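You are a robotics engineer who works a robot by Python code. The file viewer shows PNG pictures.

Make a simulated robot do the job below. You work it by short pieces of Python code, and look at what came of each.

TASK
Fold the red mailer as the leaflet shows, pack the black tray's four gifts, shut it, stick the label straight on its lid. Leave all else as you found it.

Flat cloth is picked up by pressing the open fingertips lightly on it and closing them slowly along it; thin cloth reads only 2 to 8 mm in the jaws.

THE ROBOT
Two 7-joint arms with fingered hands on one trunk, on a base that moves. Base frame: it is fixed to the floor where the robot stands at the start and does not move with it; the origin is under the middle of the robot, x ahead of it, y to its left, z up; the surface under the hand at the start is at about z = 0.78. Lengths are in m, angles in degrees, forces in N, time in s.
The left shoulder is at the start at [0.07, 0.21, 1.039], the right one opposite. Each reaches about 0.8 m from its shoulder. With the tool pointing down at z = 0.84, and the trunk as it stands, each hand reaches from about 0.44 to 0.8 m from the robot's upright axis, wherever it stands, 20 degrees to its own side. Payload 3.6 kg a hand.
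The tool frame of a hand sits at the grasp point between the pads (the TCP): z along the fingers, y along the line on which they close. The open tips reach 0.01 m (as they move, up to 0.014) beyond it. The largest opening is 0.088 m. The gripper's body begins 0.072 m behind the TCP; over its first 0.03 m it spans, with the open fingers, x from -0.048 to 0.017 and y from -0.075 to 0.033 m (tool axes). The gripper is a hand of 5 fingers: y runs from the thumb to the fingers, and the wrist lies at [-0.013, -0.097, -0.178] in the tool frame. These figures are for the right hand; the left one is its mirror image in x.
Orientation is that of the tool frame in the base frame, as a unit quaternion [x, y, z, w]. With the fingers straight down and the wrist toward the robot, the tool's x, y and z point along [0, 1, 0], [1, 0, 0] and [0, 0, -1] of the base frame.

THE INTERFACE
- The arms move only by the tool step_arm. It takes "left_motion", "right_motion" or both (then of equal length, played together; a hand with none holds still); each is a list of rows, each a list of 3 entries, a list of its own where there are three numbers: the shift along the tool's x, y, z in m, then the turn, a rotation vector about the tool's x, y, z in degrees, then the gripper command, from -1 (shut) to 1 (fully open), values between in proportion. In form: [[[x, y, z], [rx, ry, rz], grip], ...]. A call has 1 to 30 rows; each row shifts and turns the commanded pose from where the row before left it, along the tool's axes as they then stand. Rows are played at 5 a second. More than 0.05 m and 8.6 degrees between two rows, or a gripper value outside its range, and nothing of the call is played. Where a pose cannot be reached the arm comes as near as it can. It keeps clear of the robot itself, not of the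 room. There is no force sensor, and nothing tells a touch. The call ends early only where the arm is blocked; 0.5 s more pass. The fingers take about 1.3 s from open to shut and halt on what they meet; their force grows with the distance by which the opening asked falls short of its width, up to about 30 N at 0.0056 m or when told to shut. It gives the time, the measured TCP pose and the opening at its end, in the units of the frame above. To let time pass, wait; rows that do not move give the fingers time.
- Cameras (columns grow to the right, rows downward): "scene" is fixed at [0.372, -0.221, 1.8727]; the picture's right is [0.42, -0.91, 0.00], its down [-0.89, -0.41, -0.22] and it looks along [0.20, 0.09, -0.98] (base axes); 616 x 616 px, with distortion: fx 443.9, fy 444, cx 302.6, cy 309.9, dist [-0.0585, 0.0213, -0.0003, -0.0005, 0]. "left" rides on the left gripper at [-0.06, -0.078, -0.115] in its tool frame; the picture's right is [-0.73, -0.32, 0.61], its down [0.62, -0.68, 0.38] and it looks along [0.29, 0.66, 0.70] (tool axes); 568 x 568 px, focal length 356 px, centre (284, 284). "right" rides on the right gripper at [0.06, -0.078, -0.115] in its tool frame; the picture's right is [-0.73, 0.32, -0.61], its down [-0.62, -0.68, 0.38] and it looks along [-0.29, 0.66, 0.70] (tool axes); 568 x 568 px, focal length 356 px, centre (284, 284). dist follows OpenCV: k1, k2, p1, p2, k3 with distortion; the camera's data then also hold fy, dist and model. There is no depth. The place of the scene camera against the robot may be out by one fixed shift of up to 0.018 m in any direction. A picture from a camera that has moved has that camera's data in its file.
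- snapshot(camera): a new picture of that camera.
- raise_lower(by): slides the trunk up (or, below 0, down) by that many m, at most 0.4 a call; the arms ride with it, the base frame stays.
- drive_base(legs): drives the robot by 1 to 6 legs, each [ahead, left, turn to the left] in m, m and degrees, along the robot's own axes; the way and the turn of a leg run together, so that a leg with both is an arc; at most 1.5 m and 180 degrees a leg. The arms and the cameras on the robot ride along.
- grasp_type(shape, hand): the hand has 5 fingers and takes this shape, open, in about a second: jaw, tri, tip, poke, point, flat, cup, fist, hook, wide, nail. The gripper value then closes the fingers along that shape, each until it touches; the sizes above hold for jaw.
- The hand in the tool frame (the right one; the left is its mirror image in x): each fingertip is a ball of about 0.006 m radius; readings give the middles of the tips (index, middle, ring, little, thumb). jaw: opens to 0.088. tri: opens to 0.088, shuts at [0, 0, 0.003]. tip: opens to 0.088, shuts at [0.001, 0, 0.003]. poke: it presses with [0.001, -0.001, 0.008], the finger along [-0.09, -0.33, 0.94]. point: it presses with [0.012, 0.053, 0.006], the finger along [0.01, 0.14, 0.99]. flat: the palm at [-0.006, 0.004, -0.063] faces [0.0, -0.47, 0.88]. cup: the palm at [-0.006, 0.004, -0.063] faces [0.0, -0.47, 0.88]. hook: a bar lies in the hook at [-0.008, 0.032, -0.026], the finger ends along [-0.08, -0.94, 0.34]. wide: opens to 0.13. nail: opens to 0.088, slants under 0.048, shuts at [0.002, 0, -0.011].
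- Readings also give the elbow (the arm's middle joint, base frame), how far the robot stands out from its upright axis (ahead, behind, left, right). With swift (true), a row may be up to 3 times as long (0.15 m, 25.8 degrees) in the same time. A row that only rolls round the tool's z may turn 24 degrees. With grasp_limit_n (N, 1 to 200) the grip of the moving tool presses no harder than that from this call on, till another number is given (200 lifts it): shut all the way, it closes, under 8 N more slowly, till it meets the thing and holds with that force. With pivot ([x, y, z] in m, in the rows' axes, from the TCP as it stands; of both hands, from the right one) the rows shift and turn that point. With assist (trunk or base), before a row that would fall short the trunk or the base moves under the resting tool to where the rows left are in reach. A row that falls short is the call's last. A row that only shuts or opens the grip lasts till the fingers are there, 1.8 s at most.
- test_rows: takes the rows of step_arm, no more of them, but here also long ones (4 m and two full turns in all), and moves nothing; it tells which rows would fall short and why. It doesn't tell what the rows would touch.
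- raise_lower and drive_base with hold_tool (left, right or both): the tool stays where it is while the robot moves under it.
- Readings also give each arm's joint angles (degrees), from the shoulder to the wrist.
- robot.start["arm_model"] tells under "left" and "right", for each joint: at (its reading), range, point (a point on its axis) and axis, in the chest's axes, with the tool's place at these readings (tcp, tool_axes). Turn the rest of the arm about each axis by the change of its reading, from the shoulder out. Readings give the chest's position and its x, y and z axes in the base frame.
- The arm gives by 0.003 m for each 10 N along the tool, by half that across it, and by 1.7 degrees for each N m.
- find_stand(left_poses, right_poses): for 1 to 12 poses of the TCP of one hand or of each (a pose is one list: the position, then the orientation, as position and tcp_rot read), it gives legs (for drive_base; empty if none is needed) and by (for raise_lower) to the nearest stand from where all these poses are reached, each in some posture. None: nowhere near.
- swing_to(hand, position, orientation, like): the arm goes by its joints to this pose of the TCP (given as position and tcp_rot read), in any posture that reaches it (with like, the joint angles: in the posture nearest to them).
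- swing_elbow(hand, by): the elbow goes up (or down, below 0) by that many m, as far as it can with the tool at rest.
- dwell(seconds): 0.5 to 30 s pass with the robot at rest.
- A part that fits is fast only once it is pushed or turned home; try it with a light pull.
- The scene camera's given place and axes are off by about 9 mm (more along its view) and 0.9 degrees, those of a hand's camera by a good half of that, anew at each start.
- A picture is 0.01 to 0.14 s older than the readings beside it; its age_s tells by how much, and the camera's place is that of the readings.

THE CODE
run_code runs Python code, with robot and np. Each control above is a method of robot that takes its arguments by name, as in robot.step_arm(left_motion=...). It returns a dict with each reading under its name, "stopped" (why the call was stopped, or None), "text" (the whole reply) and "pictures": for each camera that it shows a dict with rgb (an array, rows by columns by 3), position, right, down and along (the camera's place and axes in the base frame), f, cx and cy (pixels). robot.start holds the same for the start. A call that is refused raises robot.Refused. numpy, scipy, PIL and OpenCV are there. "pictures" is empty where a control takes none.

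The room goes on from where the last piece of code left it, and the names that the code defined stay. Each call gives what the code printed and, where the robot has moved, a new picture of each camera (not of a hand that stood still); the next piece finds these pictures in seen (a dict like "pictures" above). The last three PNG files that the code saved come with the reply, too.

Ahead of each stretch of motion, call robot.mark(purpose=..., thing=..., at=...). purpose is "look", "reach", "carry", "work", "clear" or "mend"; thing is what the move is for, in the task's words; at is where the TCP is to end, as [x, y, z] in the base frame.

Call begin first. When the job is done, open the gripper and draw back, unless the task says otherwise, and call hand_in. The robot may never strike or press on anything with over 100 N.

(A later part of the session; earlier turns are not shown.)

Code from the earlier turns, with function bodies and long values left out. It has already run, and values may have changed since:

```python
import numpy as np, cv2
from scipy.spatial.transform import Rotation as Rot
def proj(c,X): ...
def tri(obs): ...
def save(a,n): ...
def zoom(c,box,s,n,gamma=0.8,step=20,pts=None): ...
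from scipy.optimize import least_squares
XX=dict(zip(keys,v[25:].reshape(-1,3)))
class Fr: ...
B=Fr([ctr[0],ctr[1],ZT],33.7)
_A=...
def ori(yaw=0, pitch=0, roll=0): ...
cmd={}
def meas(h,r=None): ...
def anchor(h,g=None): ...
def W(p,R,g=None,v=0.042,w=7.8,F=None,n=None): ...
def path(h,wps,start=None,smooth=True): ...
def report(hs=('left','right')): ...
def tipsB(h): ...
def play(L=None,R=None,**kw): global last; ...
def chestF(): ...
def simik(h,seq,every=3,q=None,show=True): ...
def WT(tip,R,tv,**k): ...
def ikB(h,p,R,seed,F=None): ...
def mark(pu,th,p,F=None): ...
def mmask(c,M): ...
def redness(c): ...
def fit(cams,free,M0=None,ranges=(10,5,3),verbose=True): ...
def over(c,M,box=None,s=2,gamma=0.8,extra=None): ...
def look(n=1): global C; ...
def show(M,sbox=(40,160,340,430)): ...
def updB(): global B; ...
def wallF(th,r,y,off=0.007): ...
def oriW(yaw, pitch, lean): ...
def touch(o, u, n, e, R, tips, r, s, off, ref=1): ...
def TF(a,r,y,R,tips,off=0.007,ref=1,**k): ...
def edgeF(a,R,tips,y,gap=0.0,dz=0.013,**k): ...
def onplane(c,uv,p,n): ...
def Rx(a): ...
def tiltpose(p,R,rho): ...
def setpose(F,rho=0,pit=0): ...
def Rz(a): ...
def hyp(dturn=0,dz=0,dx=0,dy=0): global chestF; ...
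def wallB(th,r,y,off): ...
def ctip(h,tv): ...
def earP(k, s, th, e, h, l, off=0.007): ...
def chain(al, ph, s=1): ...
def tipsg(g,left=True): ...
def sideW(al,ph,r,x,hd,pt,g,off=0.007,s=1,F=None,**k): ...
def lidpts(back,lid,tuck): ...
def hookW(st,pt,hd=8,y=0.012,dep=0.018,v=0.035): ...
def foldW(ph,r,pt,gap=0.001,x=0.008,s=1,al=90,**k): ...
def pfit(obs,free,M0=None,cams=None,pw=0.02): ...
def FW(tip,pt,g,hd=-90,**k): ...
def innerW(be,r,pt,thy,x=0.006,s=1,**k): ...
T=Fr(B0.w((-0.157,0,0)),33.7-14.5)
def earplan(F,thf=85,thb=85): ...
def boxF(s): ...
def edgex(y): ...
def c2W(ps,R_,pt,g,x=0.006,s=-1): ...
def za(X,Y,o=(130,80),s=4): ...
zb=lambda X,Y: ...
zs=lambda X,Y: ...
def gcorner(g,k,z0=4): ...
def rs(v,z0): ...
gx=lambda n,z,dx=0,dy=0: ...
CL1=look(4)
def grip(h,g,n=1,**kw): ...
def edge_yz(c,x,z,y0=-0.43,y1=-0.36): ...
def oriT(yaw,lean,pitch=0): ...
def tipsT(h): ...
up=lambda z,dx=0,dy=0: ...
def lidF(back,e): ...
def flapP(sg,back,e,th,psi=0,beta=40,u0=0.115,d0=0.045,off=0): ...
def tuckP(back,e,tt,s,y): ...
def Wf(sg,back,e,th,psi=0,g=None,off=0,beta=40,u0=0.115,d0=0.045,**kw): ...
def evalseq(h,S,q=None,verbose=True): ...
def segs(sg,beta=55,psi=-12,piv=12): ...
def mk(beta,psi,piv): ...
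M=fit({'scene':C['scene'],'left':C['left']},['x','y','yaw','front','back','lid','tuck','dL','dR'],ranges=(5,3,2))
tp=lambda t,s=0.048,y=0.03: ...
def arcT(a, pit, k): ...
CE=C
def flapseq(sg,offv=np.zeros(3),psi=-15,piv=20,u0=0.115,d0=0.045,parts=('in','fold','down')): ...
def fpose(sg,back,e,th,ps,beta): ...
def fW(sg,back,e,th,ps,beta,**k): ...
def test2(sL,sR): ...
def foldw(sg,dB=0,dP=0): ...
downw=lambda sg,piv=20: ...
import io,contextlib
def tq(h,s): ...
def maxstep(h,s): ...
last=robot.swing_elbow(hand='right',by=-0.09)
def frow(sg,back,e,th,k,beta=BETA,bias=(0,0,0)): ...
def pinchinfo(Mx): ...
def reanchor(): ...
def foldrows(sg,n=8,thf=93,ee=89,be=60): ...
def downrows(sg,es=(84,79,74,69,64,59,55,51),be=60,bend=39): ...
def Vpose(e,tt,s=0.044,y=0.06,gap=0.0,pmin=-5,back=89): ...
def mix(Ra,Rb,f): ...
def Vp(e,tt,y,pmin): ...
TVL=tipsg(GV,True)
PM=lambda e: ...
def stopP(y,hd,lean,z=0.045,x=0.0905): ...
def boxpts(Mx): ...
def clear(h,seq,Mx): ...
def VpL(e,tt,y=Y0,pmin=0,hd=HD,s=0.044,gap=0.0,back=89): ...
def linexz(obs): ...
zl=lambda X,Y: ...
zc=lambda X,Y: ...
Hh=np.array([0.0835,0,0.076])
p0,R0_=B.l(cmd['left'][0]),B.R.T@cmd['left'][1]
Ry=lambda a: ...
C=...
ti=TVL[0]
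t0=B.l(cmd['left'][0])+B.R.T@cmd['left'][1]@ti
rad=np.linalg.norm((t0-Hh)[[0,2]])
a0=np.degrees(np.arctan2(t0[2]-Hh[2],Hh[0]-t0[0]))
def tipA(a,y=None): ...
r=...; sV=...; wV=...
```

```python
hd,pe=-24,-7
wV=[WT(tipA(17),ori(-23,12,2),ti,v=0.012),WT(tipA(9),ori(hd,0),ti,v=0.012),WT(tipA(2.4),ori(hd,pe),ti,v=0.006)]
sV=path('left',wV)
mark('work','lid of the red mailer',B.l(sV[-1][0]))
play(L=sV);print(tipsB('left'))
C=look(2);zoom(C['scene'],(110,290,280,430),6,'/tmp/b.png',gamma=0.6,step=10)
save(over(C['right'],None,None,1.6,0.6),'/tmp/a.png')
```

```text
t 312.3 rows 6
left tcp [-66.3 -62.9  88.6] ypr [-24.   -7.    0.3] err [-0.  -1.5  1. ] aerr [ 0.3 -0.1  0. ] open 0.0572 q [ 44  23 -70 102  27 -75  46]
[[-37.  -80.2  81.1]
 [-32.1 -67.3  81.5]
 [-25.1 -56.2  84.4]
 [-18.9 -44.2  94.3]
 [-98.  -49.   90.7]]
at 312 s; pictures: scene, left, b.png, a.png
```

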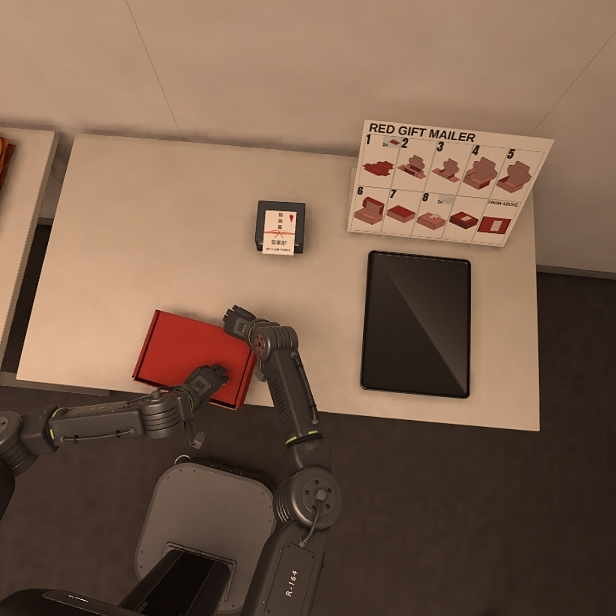

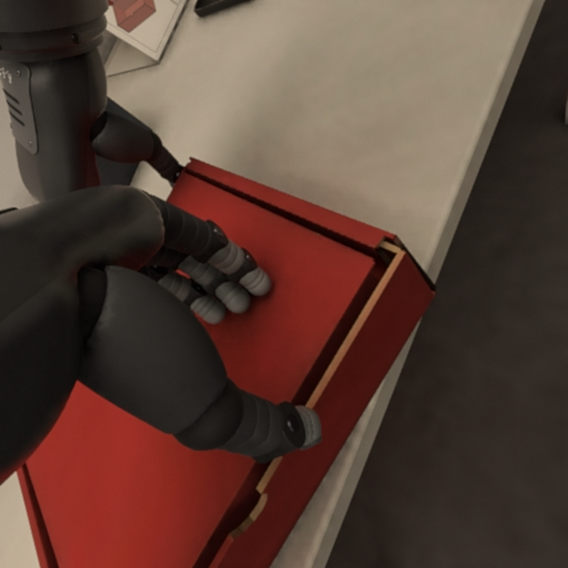

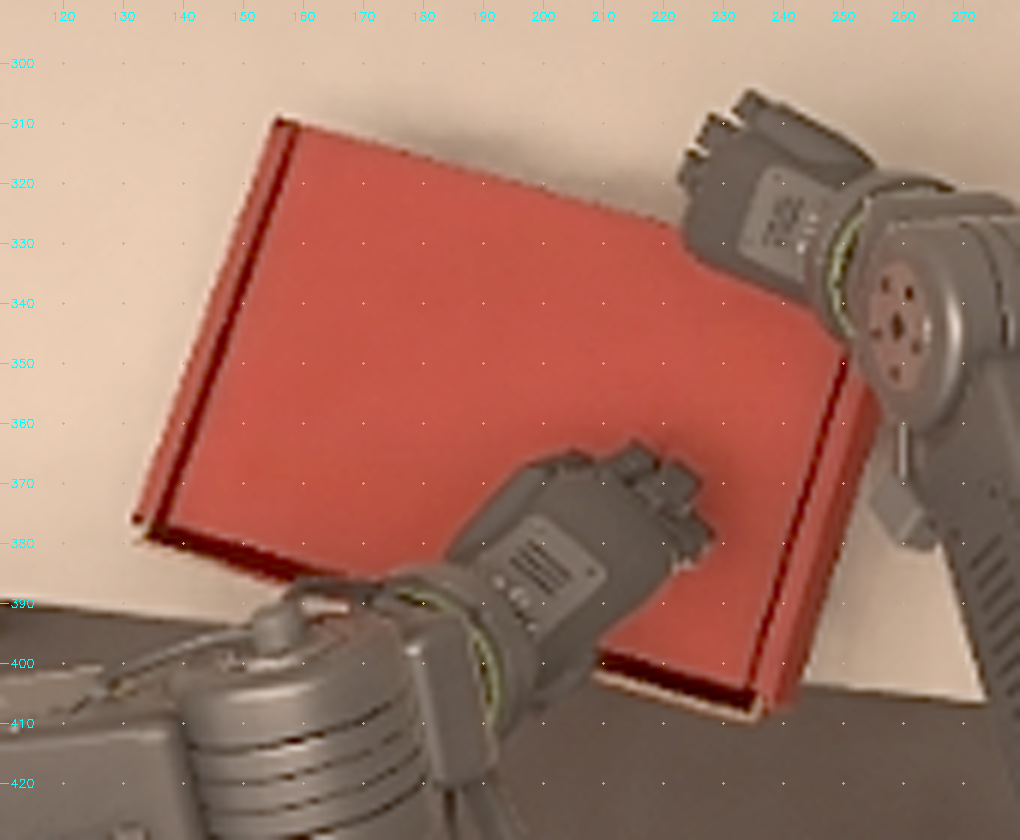

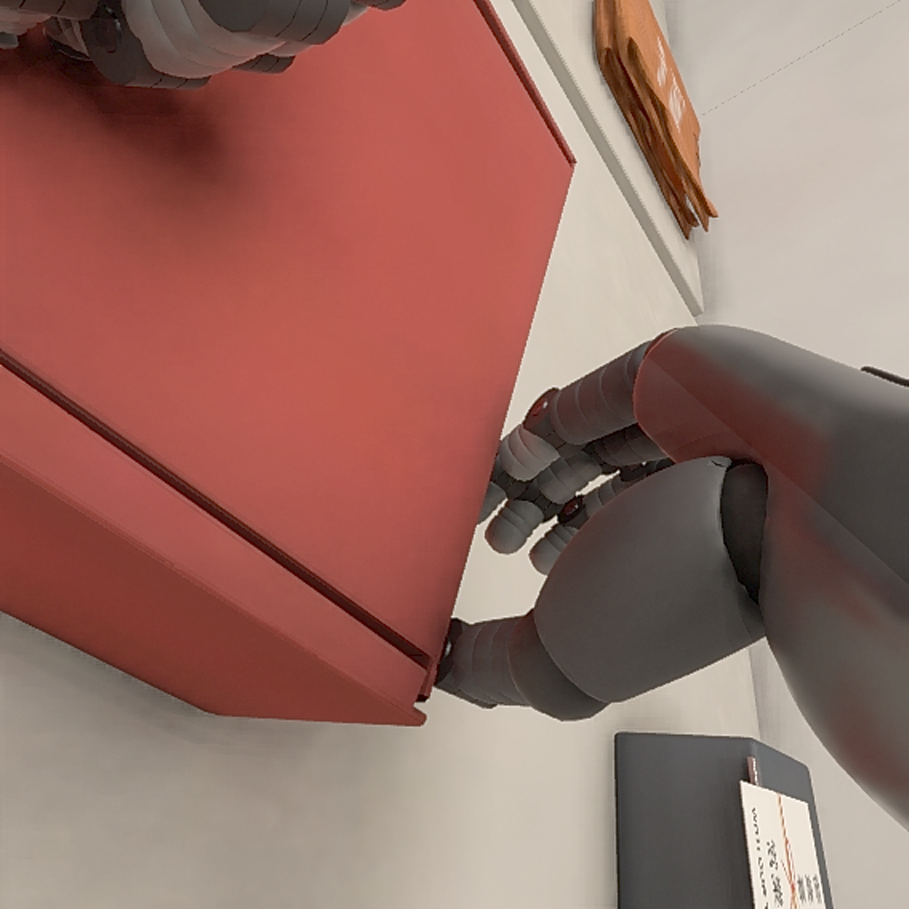

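```python
zoom(CL1['right'],(425,75,520,180),9,'/tmp/a.png',gamma=0.8,step=10)
zoom(CE['right'],(220,205,340,330),8,'/tmp/b.png',gamma=0.6,step=10)
zoom(CE['left'],(320,220,460,330),7,'/tmp/c.png',gamma=0.6,step=10)
```

```text
at 312 s; pictures: a.png, b.png, c.png
```

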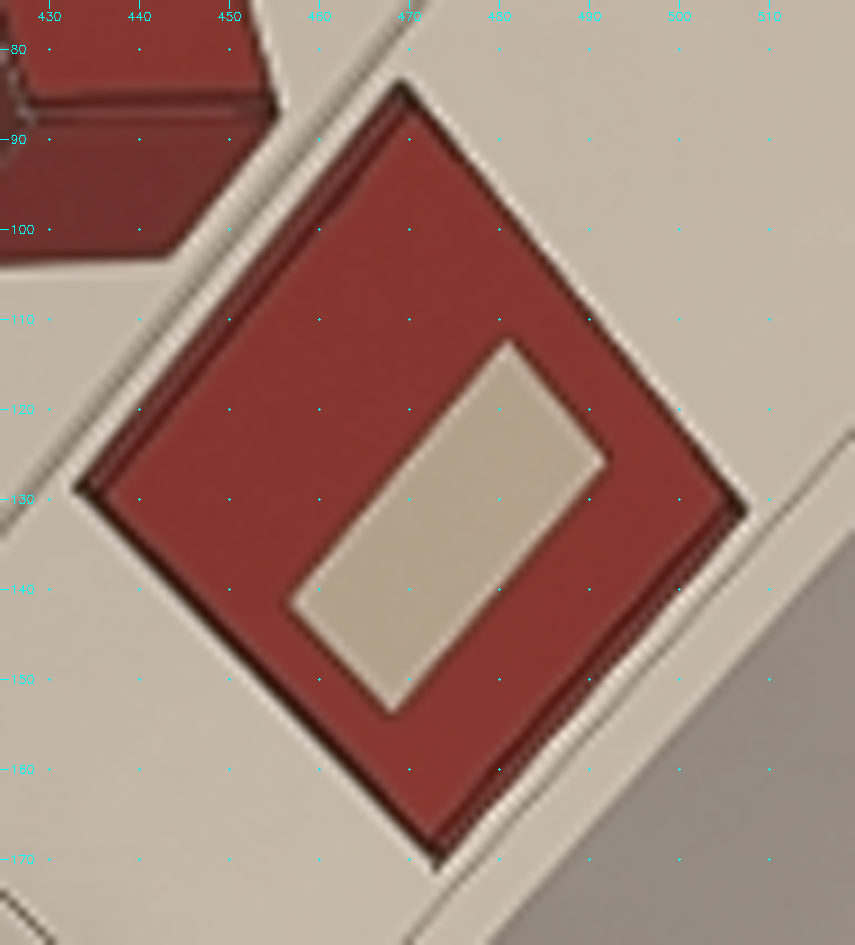

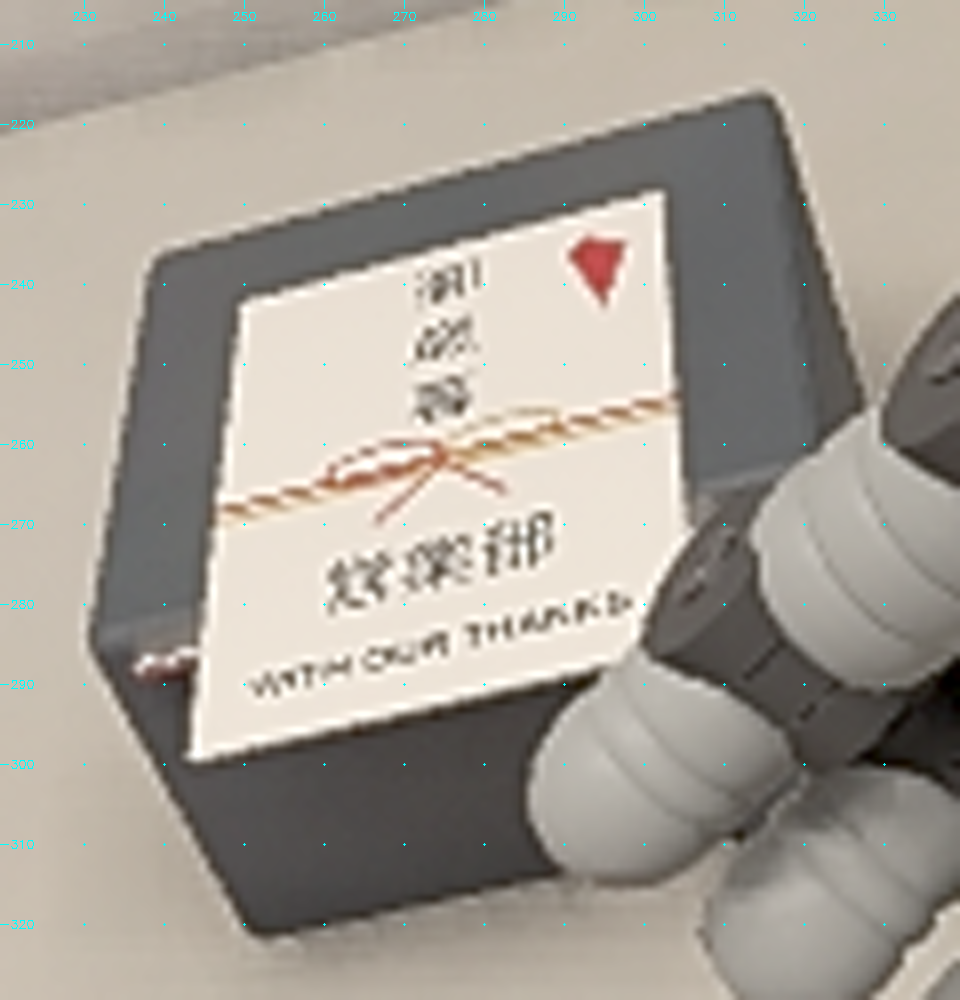

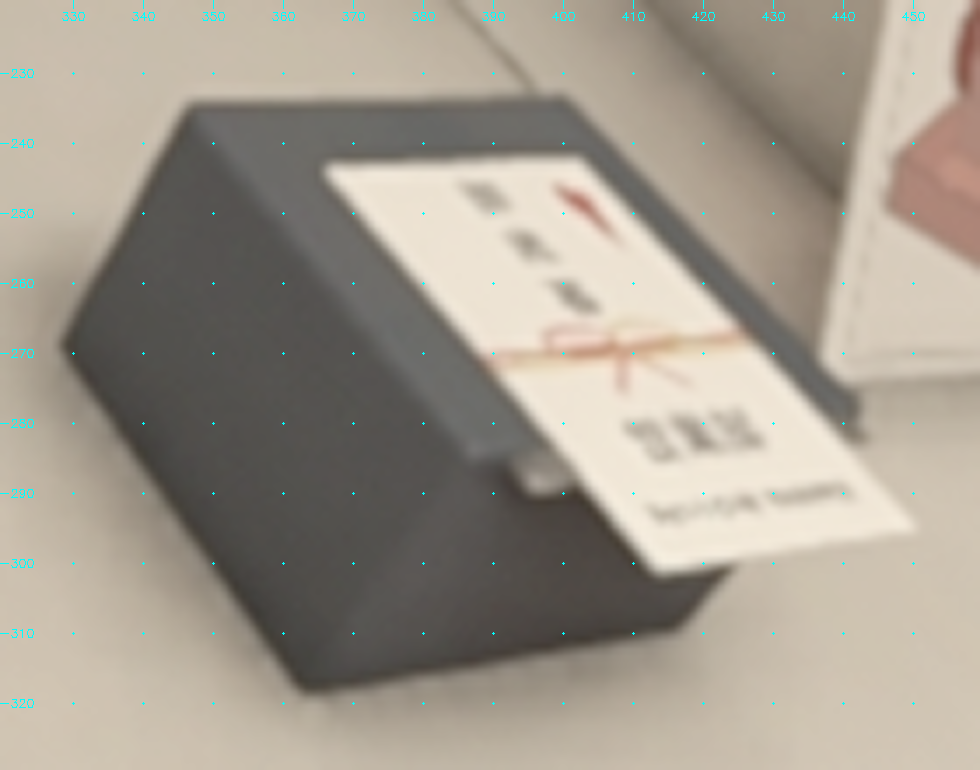

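```python
Hm=cv2.getPerspectiveTransform(np.float32([(402,80),(747,511),(437,868),(75,487)]),np.float32([(84,128),(84,-128),(-84,-128),(-84,128)]))
lp=cv2.perspectiveTransform(np.float32([[(508,336),(611,462),(392,718),(288,603)]]),Hm)[0];print(lp.round(1),lp.mean(0))
zr=lambda X,Y:za(X,Y,(220,205),8);zl=lambda X,Y:za(X,Y,(320,220),7)
def labelquad(c,guess):
    # sub-pixel corners of the bright label: fit its four edges
    g=c['rgb'].astype(np.float32).mean(2);L_=[]
    for i in range(4):
        a,b=np.array(guess[i]),np.array(guess[(i+1)%4]);t=(b-a)/np.linalg.norm(b-a);n=np.array([t[1],-t[0]])
        if n@((a+b)/2-np.mean(guess,0))<0:n=-n
        P_=[]
        for f in np.linspace(0.08,0.92,30):
            s_=np.arange(-4,4.01,0.25);q=(a+(b-a)*f+s_[:,None]*n).astype(np.float32);v=cv2.remap(g,q[None,:,0],q[None,:,1],cv2.INTER_LINEAR)[0]
            if v[:6].mean()-v[-6:].mean()>40:
                th=(v[:6].mean()+v[-6:].mean())/2;j=np.where(v>th)[0][-1]
                if j<len(v)-1:P_.append(q[j]+(q[j+1]-q[j])*(v[j]-th)/(v[j]-v[j+1]))
        L_.append(np.array(P_))
    return L_
views=[(CE['right'],[zr(241,303),zr(665,190),zr(700,640),zr(188,762)]),(CE['left'],[zl(322,165),zl(583,157),zl(917,528),zl(657,577)])]
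LX=[XX[k] for k in ('l1','l2','l3','l4')]
cs_=CE['scene'];views.append((cs_,list(proj(cs_,np.array(LX)))))
def lcorn(v):
    x,y,z,a,pt,Lx,Ly=v;Rm=Rz(a)@Rot.from_euler('y',pt,degrees=True).as_matrix()
    return T.w((np.array([x,y,z])+np.array([[Lx/2,Ly/2,0],[Lx/2,-Ly/2,0],[-Lx/2,-Ly/2,0],[-Lx/2,Ly/2,0]])@Rm.T)/1000)
print((T.l(np.array(LX))*1000).round())
def lres(v,vs):
    out=[];X=lcorn(v)
    for c,gq in vs:
        out+=list((proj(c,X)-np.array(gq)).ravel())
    return np.array(out)
s=least_squares(lambda v:np.r_[lres(v,views[:2])[[0,1,2,3,6,7,8,9,10,11,12,13,14,15]],lres(v,views[2:])],[415,-165,75,2,0,116,78]);print(s.x.round(1),np.abs(s.fun).round(1));LV=s.x
```

```text
[[ 58.3  17.9]
 [ 58.1 -59.5]
 [-58.6 -59.1]
 [-58.   17.1]] [ -0.0526 -20.8819]
[[ 473. -126.   75.]
 [ 478. -203.   73.]
 [ 362. -207.   75.]
 [ 358. -132.   75.]]
[ 418.8 -166.8   72.5    2.5   -0.9  114.8   77.7] [0.2 0.5 0.1 0.4 0.1 0.1 0.5 0.7 0.6 0.4 0.  0.4 0.1 0.3 0.  0.3 0.  0.1 0.6 0.2 0.3 0.1]
at 312 s; pictures: none, as the robot has not moved
```

```python
LF=Fr(T.w([LV[0]/1000,LV[1]/1000,0]),T.yaw+LV[3])
for nm,a,b in (('top FL',zr(90,640),zl(470,462)),('bar FL',zr(135,670),zl(535,492)),('base FL',zr(258,940),zl(305,693)),('top BL',zr(152,260),zl(188,103)),('top BR',zr(772,92),zl(568,96))):
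    r_=tri([(CE['right'],a),(CE['left'],b)]);X=r_[0] if isinstance(r_,tuple) else r_
    print(nm,(LF.l(X)*1000).round(1))
c=C['right']
save(over(c,None,(370,440,568,568),5,0.6,list(lcorn(LV))),'/tmp/a.png')
print('label in box frame',(B.l(lcorn(LV))*1000).round(),LF.yaw-B.yaw)
cp,cR=chestF();print((LF.l(cp)*1000).round(),np.degrees(np.arctan2(*(LF.R.T@cR)[[1,0],0])))
```

```text
top FL [-23.4  58.9  70.3]
bar FL [-33.3  50.   70.7]
base FL [-23.3  58.1  -1. ]
top BL [82.4 59.  71.3]
top BR [ 82.7 -58.9  70.9]
label in box frame [[ 394.  -49.   73.]
 [ 410. -125.   73.]
 [ 298. -149.   72.]
 [ 281.  -73.   72.]] 12.225943859083152
[-854.  216.  469.] -11.492369636834251
at 312 s; pictures: a.png
```

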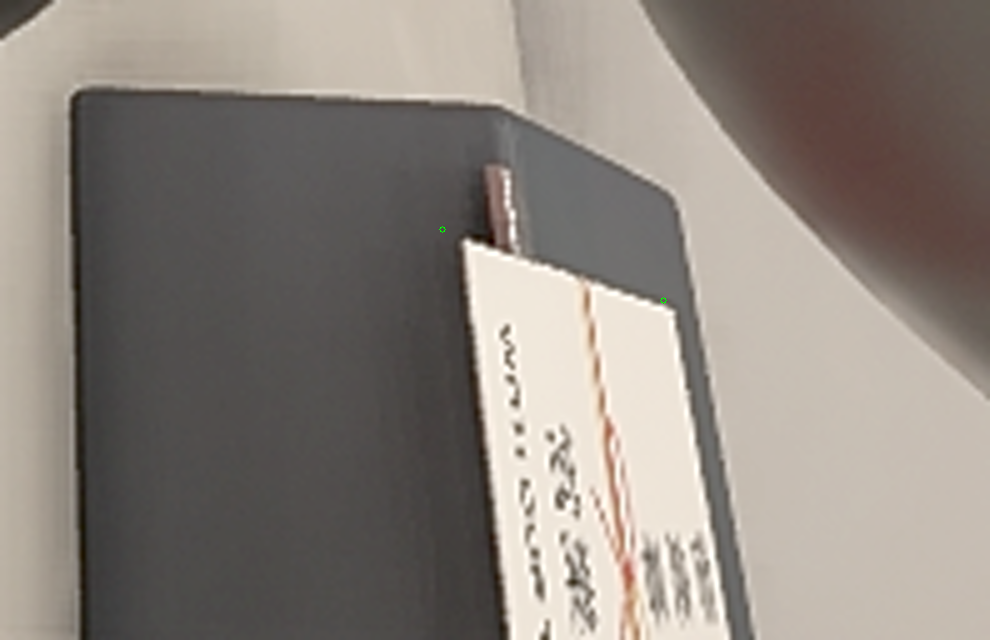

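```python
def sup(yaw,tilt,roll=0):  # tool z forward and tilt below level, fingers underneath
    return Rz(yaw)@Rot.from_euler('y',tilt,degrees=True).as_matrix()@Rot.from_euler('x',roll,degrees=True).as_matrix()@np.array([[0,0,1],[-1,0,0],[0,-1,0.]])
print(np.linalg.det(sup(0,0)))
pk=B.l(LF.w([-0.046,0,0.0725]));yk=LF.yaw-B.yaw
rng=np.random.default_rng(0)
def sols(h,p,R,n=40):
    out=[];lo,hi=_A[h]['rng'].T
    for i in range(n):
        q,e,a,mg,el=ikB(h,p,R,lo+(hi-lo)*rng.uniform(0.15,0.85,7))
        if e<1 and a<0.5 and not any(np.abs(q-o[0]).max()<35 for o in out): out.append((q,mg,el))
    return sorted(out,key=lambda o:-o[1])
for st in [(0,-0.03,0.12,-0.03)]:
    hyp(*st)
    for nm,p,R in (('pick',pk,sup(yk,0)),('place',np.array([-0.042,-0.021,0.112]),sup(0,19))):
        print(nm)
        for q,mg,el in sols('right',p,R): print('  ',q.round(),mg,el)
hyp()
```

```text
1.0
pick
   [  63.    7.  -97.   49.   16.  -33. -102.] 30 [ -72. -311.  296.]
   [  69.    5. -110.   49. -160.   31.   89.] 4 [ -62. -305.  318.]
   [ 35. -18.  -1.  49. 164.  33.   2.] 0 [-155. -208.  218.]
place
   [  96.  -16. -128.  111.   53.  -76.  -38.] 5 [ -57. -198.  449.]
   [  95.  -15. -128.  111. -128.   77.  141.] 4 [ -56. -201.  444.]
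at 312 s; pictures: none, as the robot has not moved
```

```python
def supS(yaw,tilt,skew): return Rz(yaw)@Rot.from_euler('y',tilt,degrees=True).as_matrix()@sup(skew,0)
for st in [(0,-0.03,0.12,-0.03),(0,0,0.12,0),(0,-0.06,0.09,0),(0,0,0.14,0.03)]:
  for sk in (0,12,22):
    hyp(*st)
    q,e,a,mg,el=ikB('right',pk,supS(yk,0,sk),np.array([63,7,-97,49,16,-33,-102.]))
    st0=[B.w(pk),B.R@supS(yk,0,sk),-1]
    s=path('right',[W(pk+[-0.06,-0.012,0.03],supS(yk,0,sk)),W([0.05,-0.04,0.14],supS(3,10,sk)),W([-0.042,-0.021,0.14],supS(0,19,sk)),W([-0.042,-0.021,0.112],supS(0,19,sk))],start=st0)
    with contextlib.redirect_stdout(io.StringIO()) as f: q2=simik('right',s,100,q=q)
    print(st,sk,q.round(),e,mg,'->',q2.round(),f.getvalue().splitlines()[-1])
hyp()
```

```text
(0, -0.03, 0.12, -0.03) 0 [  61.    7.  -92.   49.   14.  -34. -106.] 0.0 30 -> [  96.  -16. -128.  111.   53.  -76.  -38.] min margin 0.6 bad 0
(0, -0.03, 0.12, -0.03) 12 [  65.   11. -100.   51.   25.  -21. -114.] 0.0 34 -> [  91.   -7. -127.  118.   39.  -75.  -46.] min margin 1.3 bad 0
(0, -0.03, 0.12, -0.03) 22 [  72.   10. -117.   47.   38.   -6. -117.] 0.0 30 -> [  78.    8. -119.  122.   26.  -76.  -66.] min margin 2.4 bad 0
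(0, 0, 0.12, 0) 0 [  58.    8.  -92.   45.   11.  -28. -104.] 0.0 31 -> [  91.  -12. -133.  113.   46.  -77.  -36.] min margin 0.2 bad 0
(0, 0, 0.12, 0) 12 [  62.   11. -102.   45.   22.  -14. -112.] 0.0 34 -> [  83.    1. -129.  119.   30.  -77.  -49.] min margin 0.4 bad 0
(0, 0, 0.12, 0) 22 [  68.   10. -118.   41.   24.    1. -105.] 0.0 29 -> [  62.   19. -111.  122.   15.  -78.  -80.] min margin 0.8 bad 0
(0, -0.06, 0.09, 0) 0 [  66.    9.  -94.   47.   25.  -30. -113.] 0.0 32 -> [ 102.   -9. -128.  116.   54.  -72.  -41.] min margin 2.5 bad 0
(0, -0.06, 0.09, 0) 12 [  72.   11. -108.   47.   43.  -15. -124.] 0.0 34 -> [  95.    3. -125.  122.   40.  -73.  -52.] min margin 4.0 bad 0
(0, -0.06, 0.09, 0) 22 [  79.    8. -133.   42.   23.    4.  -86.] 0.0 14 -> [  84.   16. -116.  126.   30.  -72.  -71.] min margin 7.1 bad 0
(0, 0, 0.14, 0.03) 0 [  57.   17.  -92.   58.    8.  -32. -101.] 0.0 40 -> [  93.  -12. -136.  120.   43.  -78.  -29.] min margin 0.0 bad 0
(0, 0, 0.14, 0.03) 12 [  61.   20.  -99.   57.   14.  -18. -108.] 0.0 43 -> [  86.    1. -134.  126.   27.  -79.  -43.] min margin 0.0 bad 0
(0, 0, 0.14, 0.03) 22 [  67.   20. -111.   53.   18.   -4. -108.] 0.0 36 -> [  64.   23. -116.  129.   12.  -79.  -76.] min margin 0.0 bad 0
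at 312 s; pictures: none, as the robot has not moved
```

```python
res=[]
for dz in (0,-0.06,-0.12):
 for dx in (0.07,0.10,0.13):
  for dy in (0,0.06,0.12):
   for sk in (10,22):
    hyp(0,dz,dx,dy)
    q,e,a,mg,el=ikB('right',pk,supS(yk,0,sk),np.array([63,7,-97,49,16,-33,-102.]))
    if e>1 or q[3]<28: continue
    q2,e2,a2,mg2,el2=ikB('right',np.array([-0.042,-0.021,0.125]),supS(0,19,sk),np.array([80,10,-115,115,30,-70,-65.]))
    res.append((min(mg,mg2) if e2<1 else -1,dz,dx,dy,sk,q.round().astype(int).tolist(),q2.round().astype(int).tolist()))
hyp()
for r_ in sorted(res,reverse=True)[:12]: print(r_)
```

```text
(15, -0.12, 0.07, 0, 10, [78, 12, -107, 49, 53, -21, -131], [111, 3, -121, 124, 55, -66, -54])
(14, -0.12, 0.1, 0, 10, [76, 19, -102, 63, 38, -28, -121], [115, -1, -122, 129, 56, -67, -46])
(12, -0.06, 0.07, 0.06, 22, [72, 12, -116, 29, -16, 16, -66], [83, 31, -113, 131, 29, -69, -81])
(12, -0.12, 0.13, 0, 10, [74, 24, -98, 74, 30, -34, -116], [118, -6, -122, 132, 57, -67, -39])
(11, -0.06, 0.1, 0, 22, [80, 11, -130, 48, 42, 1, -109], [92, 12, -122, 129, 32, -70, -62])
(11, -0.06, 0.07, 0, 10, [72, 5, -112, 33, 63, -11, -139], [99, 2, -125, 120, 45, -70, -53])
(11, -0.12, 0.1, 0, 22, [87, 16, -126, 59, 67, -6, -136], [106, 11, -119, 133, 44, -66, -59])
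(11, -0.12, 0.07, 0.06, 10, [81, 20, -112, 54, 59, -16, -134], [110, 15, -124, 133, 49, -68, -57])
(10, -0.06, 0.1, 0, 10, [70, 14, -102, 52, 33, -21, -118], [102, -2, -127, 124, 45, -71, -45])
(9, 0, 0.1, 0.06, 22, [65, 12, -114, 29, -1, 13, -85], [67, 32, -112, 129, 16, -72, -83])
(9, -0.06, 0.13, 0, 22, [75, 20, -113, 61, 36, -11, -119], [97, 5, -126, 133, 32, -72, -51])
(9, -0.06, 0.13, 0, 10, [67, 20, -98, 65, 23, -28, -113], [105, -8, -128, 128, 46, -72, -37])
at 312 s; pictures: none, as the robot has not moved
```

```python
p0,R0_=B.l(cmd['left'][0]),B.R.T@cmd['left'][1]
sL=path('left',[W(p0+[-0.004,0.008,0.04],ori(-28,0),v=0.018)])
mark('clear','lid of the red mailer',B.l(sL[-1][0]))
play(L=sL)
C=look(3);zoom(C['scene'],(110,290,280,430),6,'/tmp/b.png',gamma=0.6,step=10)
save(over(C['right'],None,None,1.6,0.6),'/tmp/a.png')
```

```text
t 313.5 rows 3
left tcp [-70.2 -55.9 125. ] ypr [-28.   -0.1  -0.1] err [ 0.1 -2.5 -2.6] aerr [-0.1  0.1  0. ] open 0.0564 q [ 44  28 -68 111  26 -73  44]
at 313 s; pictures: scene, left, b.png, a.png
```

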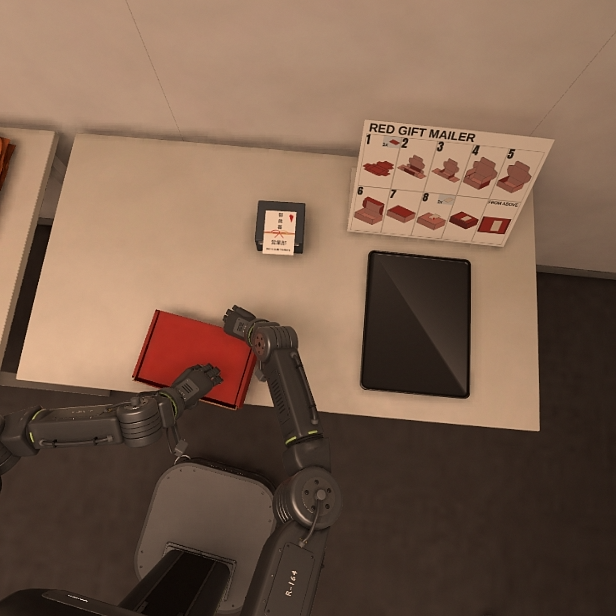

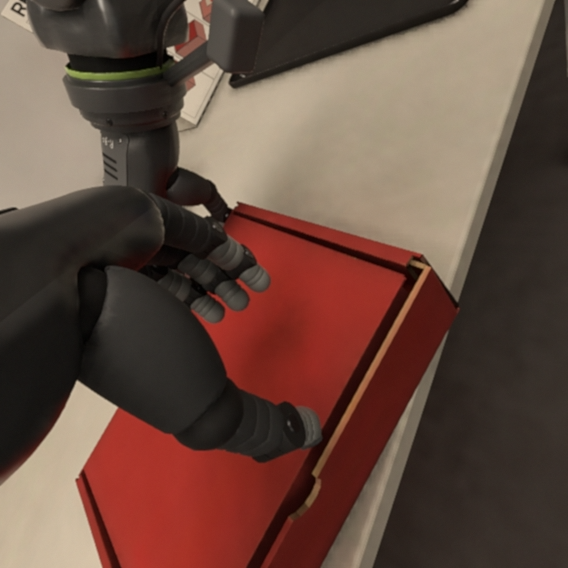

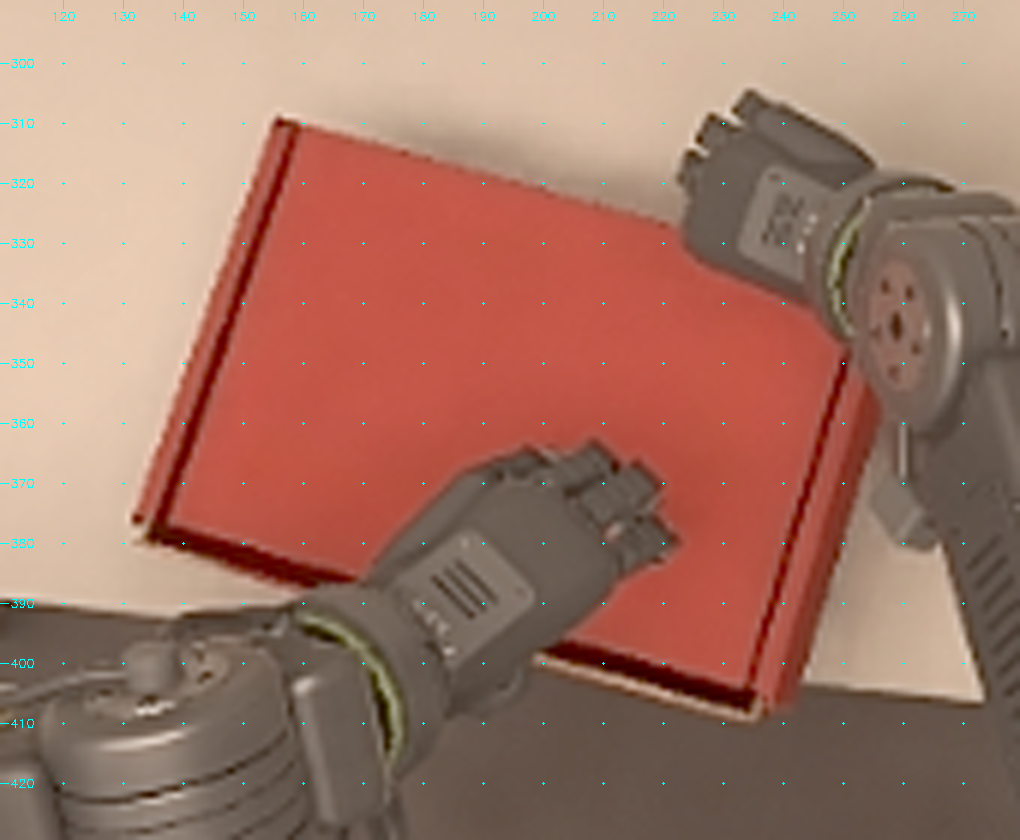

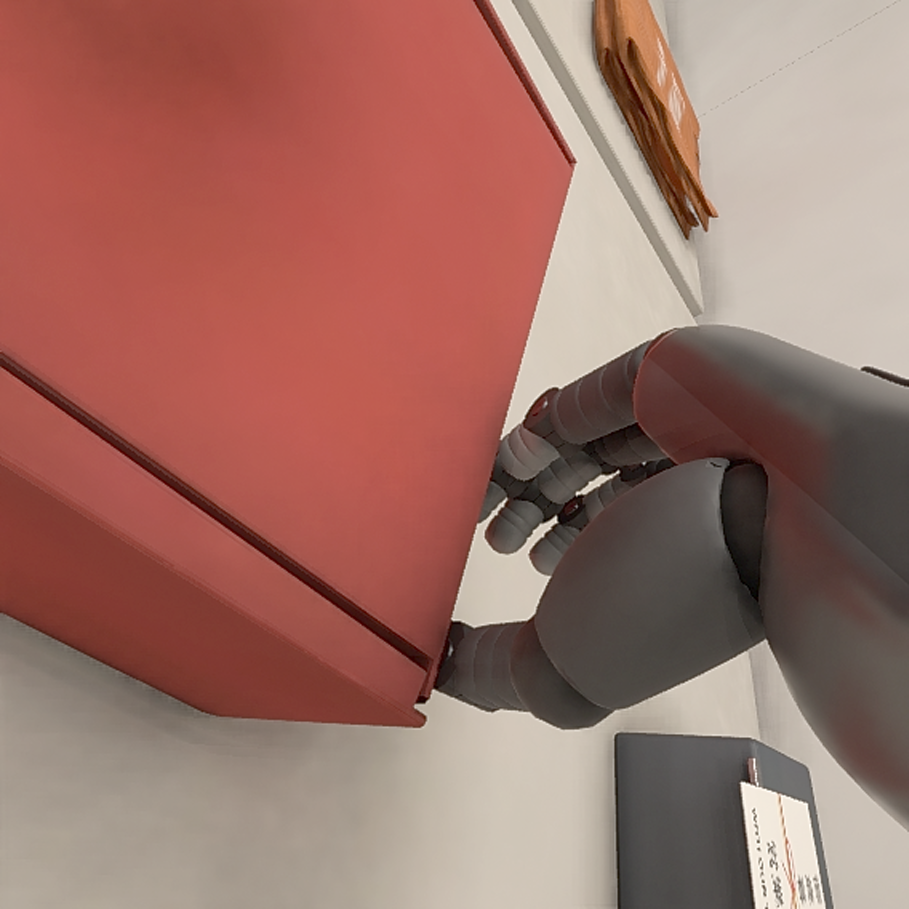

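```python
SK=10;DX=0.09;DZ=-0.10
cp,cR=chestF();fw=B.R.T@cR[:,0];ride=fw*DX+[0,0,DZ]
Rk=supS(yk,0,SK);ax=Rz(yk)@[1,0,0]
pre=pk-0.05*ax+[0,0,0.008]
pR0=B.l(cmd['right'][0]);RR0=B.R.T@cmd['right'][1]
wR=[W(pR0+[0.022,-0.008,0.025],mix(RR0,Rk,0.08),v=0.02),W(pre-ride+[-0.015,0,-0.02],mix(RR0,Rk,0.7),w=8.3),W(pre-ride,Rk,w=8.3)]
sR=path('right',wR);simik('right',sR,4);clear('right',sR[:6],dict(M,lid=91,tuck=90,dL=88,dR=88))
sL=path('left',[W([-0.11,0.04,0.185],ori(-45,3),v=0.03),W(np.array([-0.07,0.14,0.135])-ride,ori(-60,3),v=0.03)]);simik('left',sL,100)
r=test2(sL,sR);print(len(sL),len(sR),r[:150],pre,pre-ride)
```

```text
0 [ 62.  10. -73.  42.  92. -48. -78.] e0.0 a0.0 m33 elb [-189. -302.  334.] wr [  65. -178.  258.]
4 [ 68.  14. -81.  54.  78. -48. -85.] e0.0 a0.0 m33 elb [-181. -324.  359.] wr [  54. -160.  300.]
8 [ 71.  20. -89.  68.  61. -45. -93.] e0.0 a0.0 m35 elb [-181. -353.  374.] wr [  23. -153.  309.]
12 [  72.   24.  -94.   75.   42.  -40. -104.] e0.0 a0.0 m40 elb [-186. -372.  378.] wr [  -1. -160.  296.]
15 [  73.   26.  -98.   76.   27.  -34. -114.] e0.0 a0.0 m47 elb [-189. -383.  378.] wr [  -8. -176.  278.]
min margin 32.4 bad 0
0 [109. -87.  82.] tips 22 body 30 cam 104 wrist 188
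1 [118. -91.  94.] tips 32 body 39 cam 115 wrist 201
2 [123. -95. 104.] tips 39 body 43 cam 124 wrist 211
3 [127. -99. 113.] tips 46 body 45 cam 132 wrist 219
4 [ 131. -103.  121.] tips 52 body 47 cam 140 wrist 225
5 [ 134. -107.  128.] tips 58 body 48 cam 148 wrist 230
0 [ 45.  35. -67. 117.  31. -70.  40.] e0.0 a0.0 m11 elb [-277.  299.  288.] wr [-157.   34.  320.]
7 [ 50.  81. -61. 133.  87. -47. -13.] e0.0 a0.0 m10 elb [-410.  442.  434.] wr [-202.  237.  408.]
min margin 10.8 bad 0
8 16 every row is in reach
left fingertips at the last pose, as now bent (base frame): [[0.226, 0.11, 1.016], [0.238, 0.12, 1.016], [0.247, 0.128, 1.019],  [ 0.2519 -0.1195  0.0805] [ 0.1619 -0.1206  0.1808]
at 313 s; pictures: scene
```

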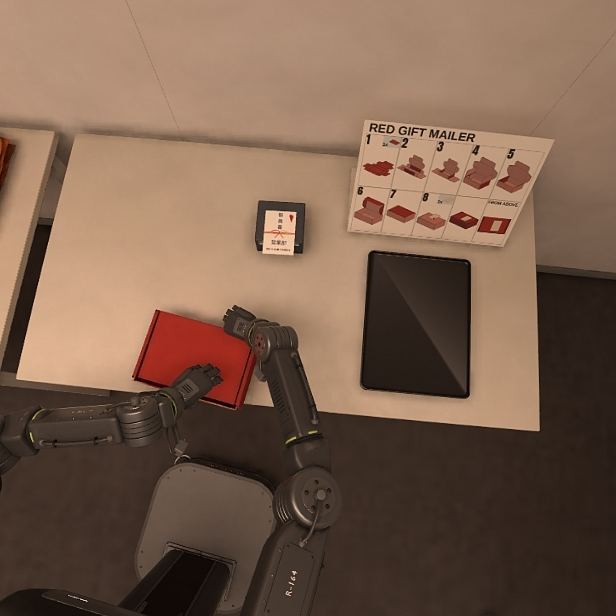

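```python
mark('reach','label',pre)
play(L=sL,R=sR)
if not last['stopped']:
    last=robot.drive_base(legs=[[DX,0,0]]);print(last['stopped']);anchor('left');anchor('right');report()
    if B.l(meas('right')[0])[0]<0.268:
        last=robot.raise_lower(by=DZ);print(last['stopped']);anchor('left');anchor('right');report()
C=look(4);CP=C
save(over(C['right'],None,None,1.8,0.6,list(lcorn(LV))),'/tmp/a.png')
print((LF.l(meas('right')[0])*1000).round(1))
```

```text
t 317.2 rows 16
left tcp [-160.   138.1  232.1] ypr [-59.9   2.9  -0.1] err [-0.  -0.8 -3.2] aerr [0.1 0.1 0.1] open 0.0564 q [ 47  80 -58 134  86 -47 -12]
right tcp [ 159.2 -119.1  180.2] ypr [-157.6  -90.     0. ] err [-2.7  1.5 -0.6] aerr [0.  0.  0.1] open 0.0297 q [  76   26 -104   77   26  -33 -108]
None
left tcp [-68.7 140.1 232.3] ypr [-59.9   2.9  -0.1] err [0. 0. 0.] aerr [0. 0. 0.] open 0.0564 q [ 47  81 -58 134  86 -47 -12]
right tcp [ 252.8 -117.4  180.2] ypr [-157.8  -90.3   -0. ] err [0. 0. 0.] aerr [0. 0. 0.] open 0.0297 q [  76   26 -104   77   26  -32 -108]
None
left tcp [-67.6 138.5 131.6] ypr [-59.9   2.9  -0.1] err [0. 0. 0.] aerr [0. 0. 0.] open 0.0564 q [ 48  81 -59 134  86 -48 -12]
right tcp [ 253.7 -118.    82.6] ypr [-157.9  -90.     0.1] err [0. 0. 0.] aerr [0. 0. 0.] open 0.0297 q [  76   26 -104   77   26  -33 -108]
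[-93.9   1.1  82.6]
at 321 s; pictures: scene, right, left, a.png
```

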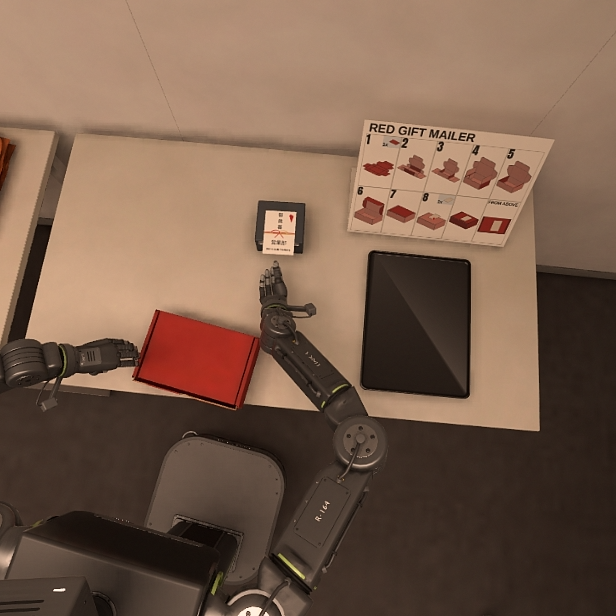

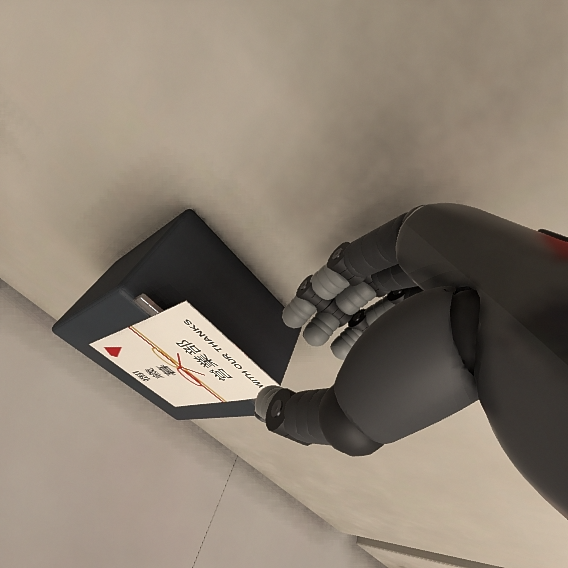

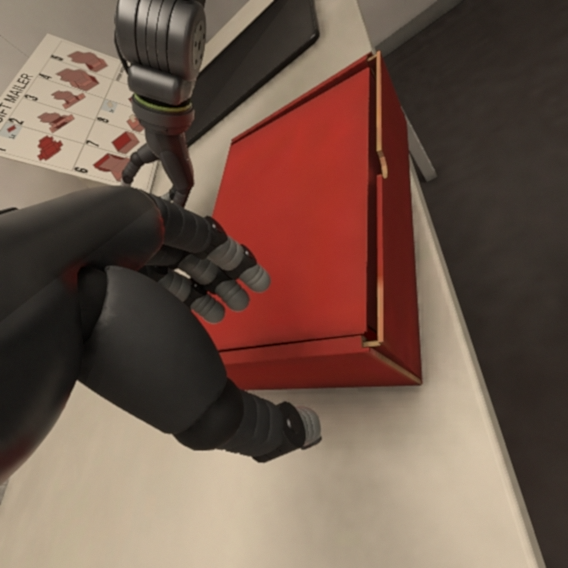

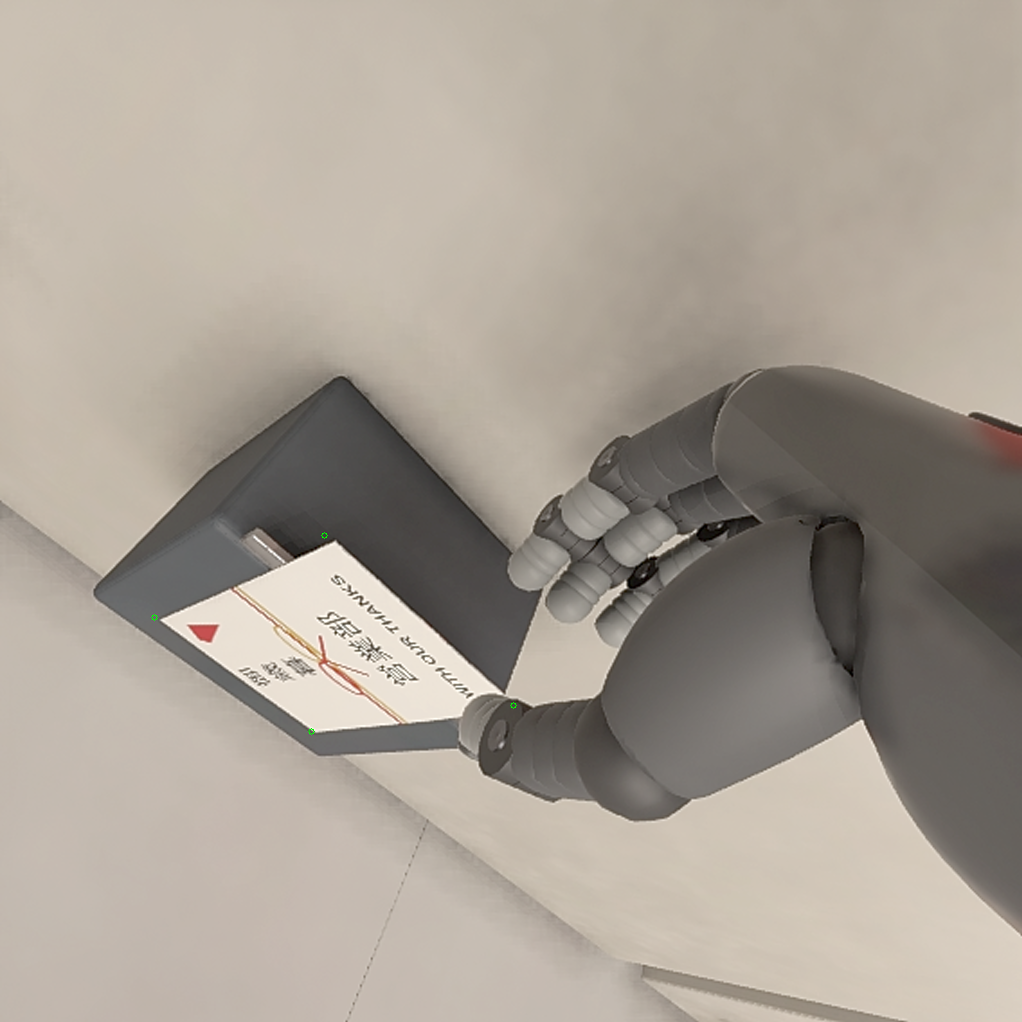

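```python
def labfit(obs,v0,free,corn=lcorn,verbose=True):
    v=np.array(v0,float)
    for it in range(3):
        E=[(c,labelquad(c,proj(c,corn(v))+(sh if it==0 else 0))) for c,sh in obs]
        def rs_(u):
            w=v.copy();w[free]=u;out=[]
            for c,L_ in E:
                X=corn(w)
                for i in range(4):
                    if len(L_[i])<4: continue
                    a,b=proj(c,X[[i,(i+1)%4]]);t=(b-a)/np.linalg.norm(b-a);out+=list((L_[i]-a)@[t[1],-t[0]])
            return np.array(out)
        s=least_squares(rs_,v[free],loss='soft_l1',f_scale=0.3);v[free]=s.x
    if verbose: print(v.round(1),'n',[[len(x) for x in L_] for c,L_ in E],'mad',np.median(np.abs(s.fun)).round(2))
    return v
LV2=labfit([(C['right'],np.array([2.5,1.5]))],[LV[0],LV[1],LV[2],LV[3],0,115.5,77.3],[0,1,2,3])
LV3=labfit([(C['right'],np.array([0,0])),(C['scene'],np.array([0,0]))],LV2,[0,1,2,3,5,6])
print(last['right_fingertips'])
```

```text
[ 414.2 -165.6   74.     2.4    0.   115.5   77.3] n [[30, 30, 28, 23]] mad 0.53
[ 416.7 -165.5   73.2    2.5    0.   118.1   76.4] n [[30, 30, 28, 24], [30, 28, 30, 30]] mad 0.26
[[0.0051, 0.0214, 0.0034], [-0.0089, 0.0203, 0.0032], [-0.0243, 0.0209, -0.0003], [-0.0358, 0.0214, -0.0101], [-0.0001, -0.0213, 0.0025]]
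at 321 s; pictures: none, as the robot has not moved
```

```python
RkL=sup(SK,0)
sR=path('right',[W([-0.072,0.001,0.0745],RkL,F=LF,v=0.02),W([-0.051,0.001,0.0735],RkL,F=LF,v=0.012)])
mark('reach','label',[-0.051,0.001,0.0735],LF)
play(R=sR)
def tipsF(h,F):
    p,R=meas(h);return (F.l(p+np.array(last[h+'_fingertips'])@R.T)*1000).round(1)
print((LF.l(meas('right')[0])*1000).round(1));print(tipsF('right',LF))
C=look(3)
LV4=labfit([(C['right'],np.array([0,0]))],[LV2[0],LV2[1],LV2[2],LV2[3],0,116.5,77],[0,1,2,3])
save(over(C['right'],None,None,1.8,0.6,list(lcorn(LV4))),'/tmp/a.png')
```

```text
t 322.0 rows 3
right tcp [ 294.1 -110.    71.8] ypr [-157.7  -90.1   -0. ] err [-1.5 -1.  -1.7] aerr [ 0.1 -0.1  0.1] open 0.0297 q [  77   17 -107   60   36  -24 -114]
[-52.7   0.3  71.8]
[[-48.4  -4.1  50.4]
 [-51.1   9.7  51.5]
 [-57.2  24.2  50.9]
 [-68.9  33.8  50.4]
 [-50.3   0.8  93.1]]
[ 416.1 -166.2   74.8    2.4    0.   116.5   77. ] n [[30, 29, 26, 12]] mad 0.19
at 322 s; pictures: scene, right, a.png
```

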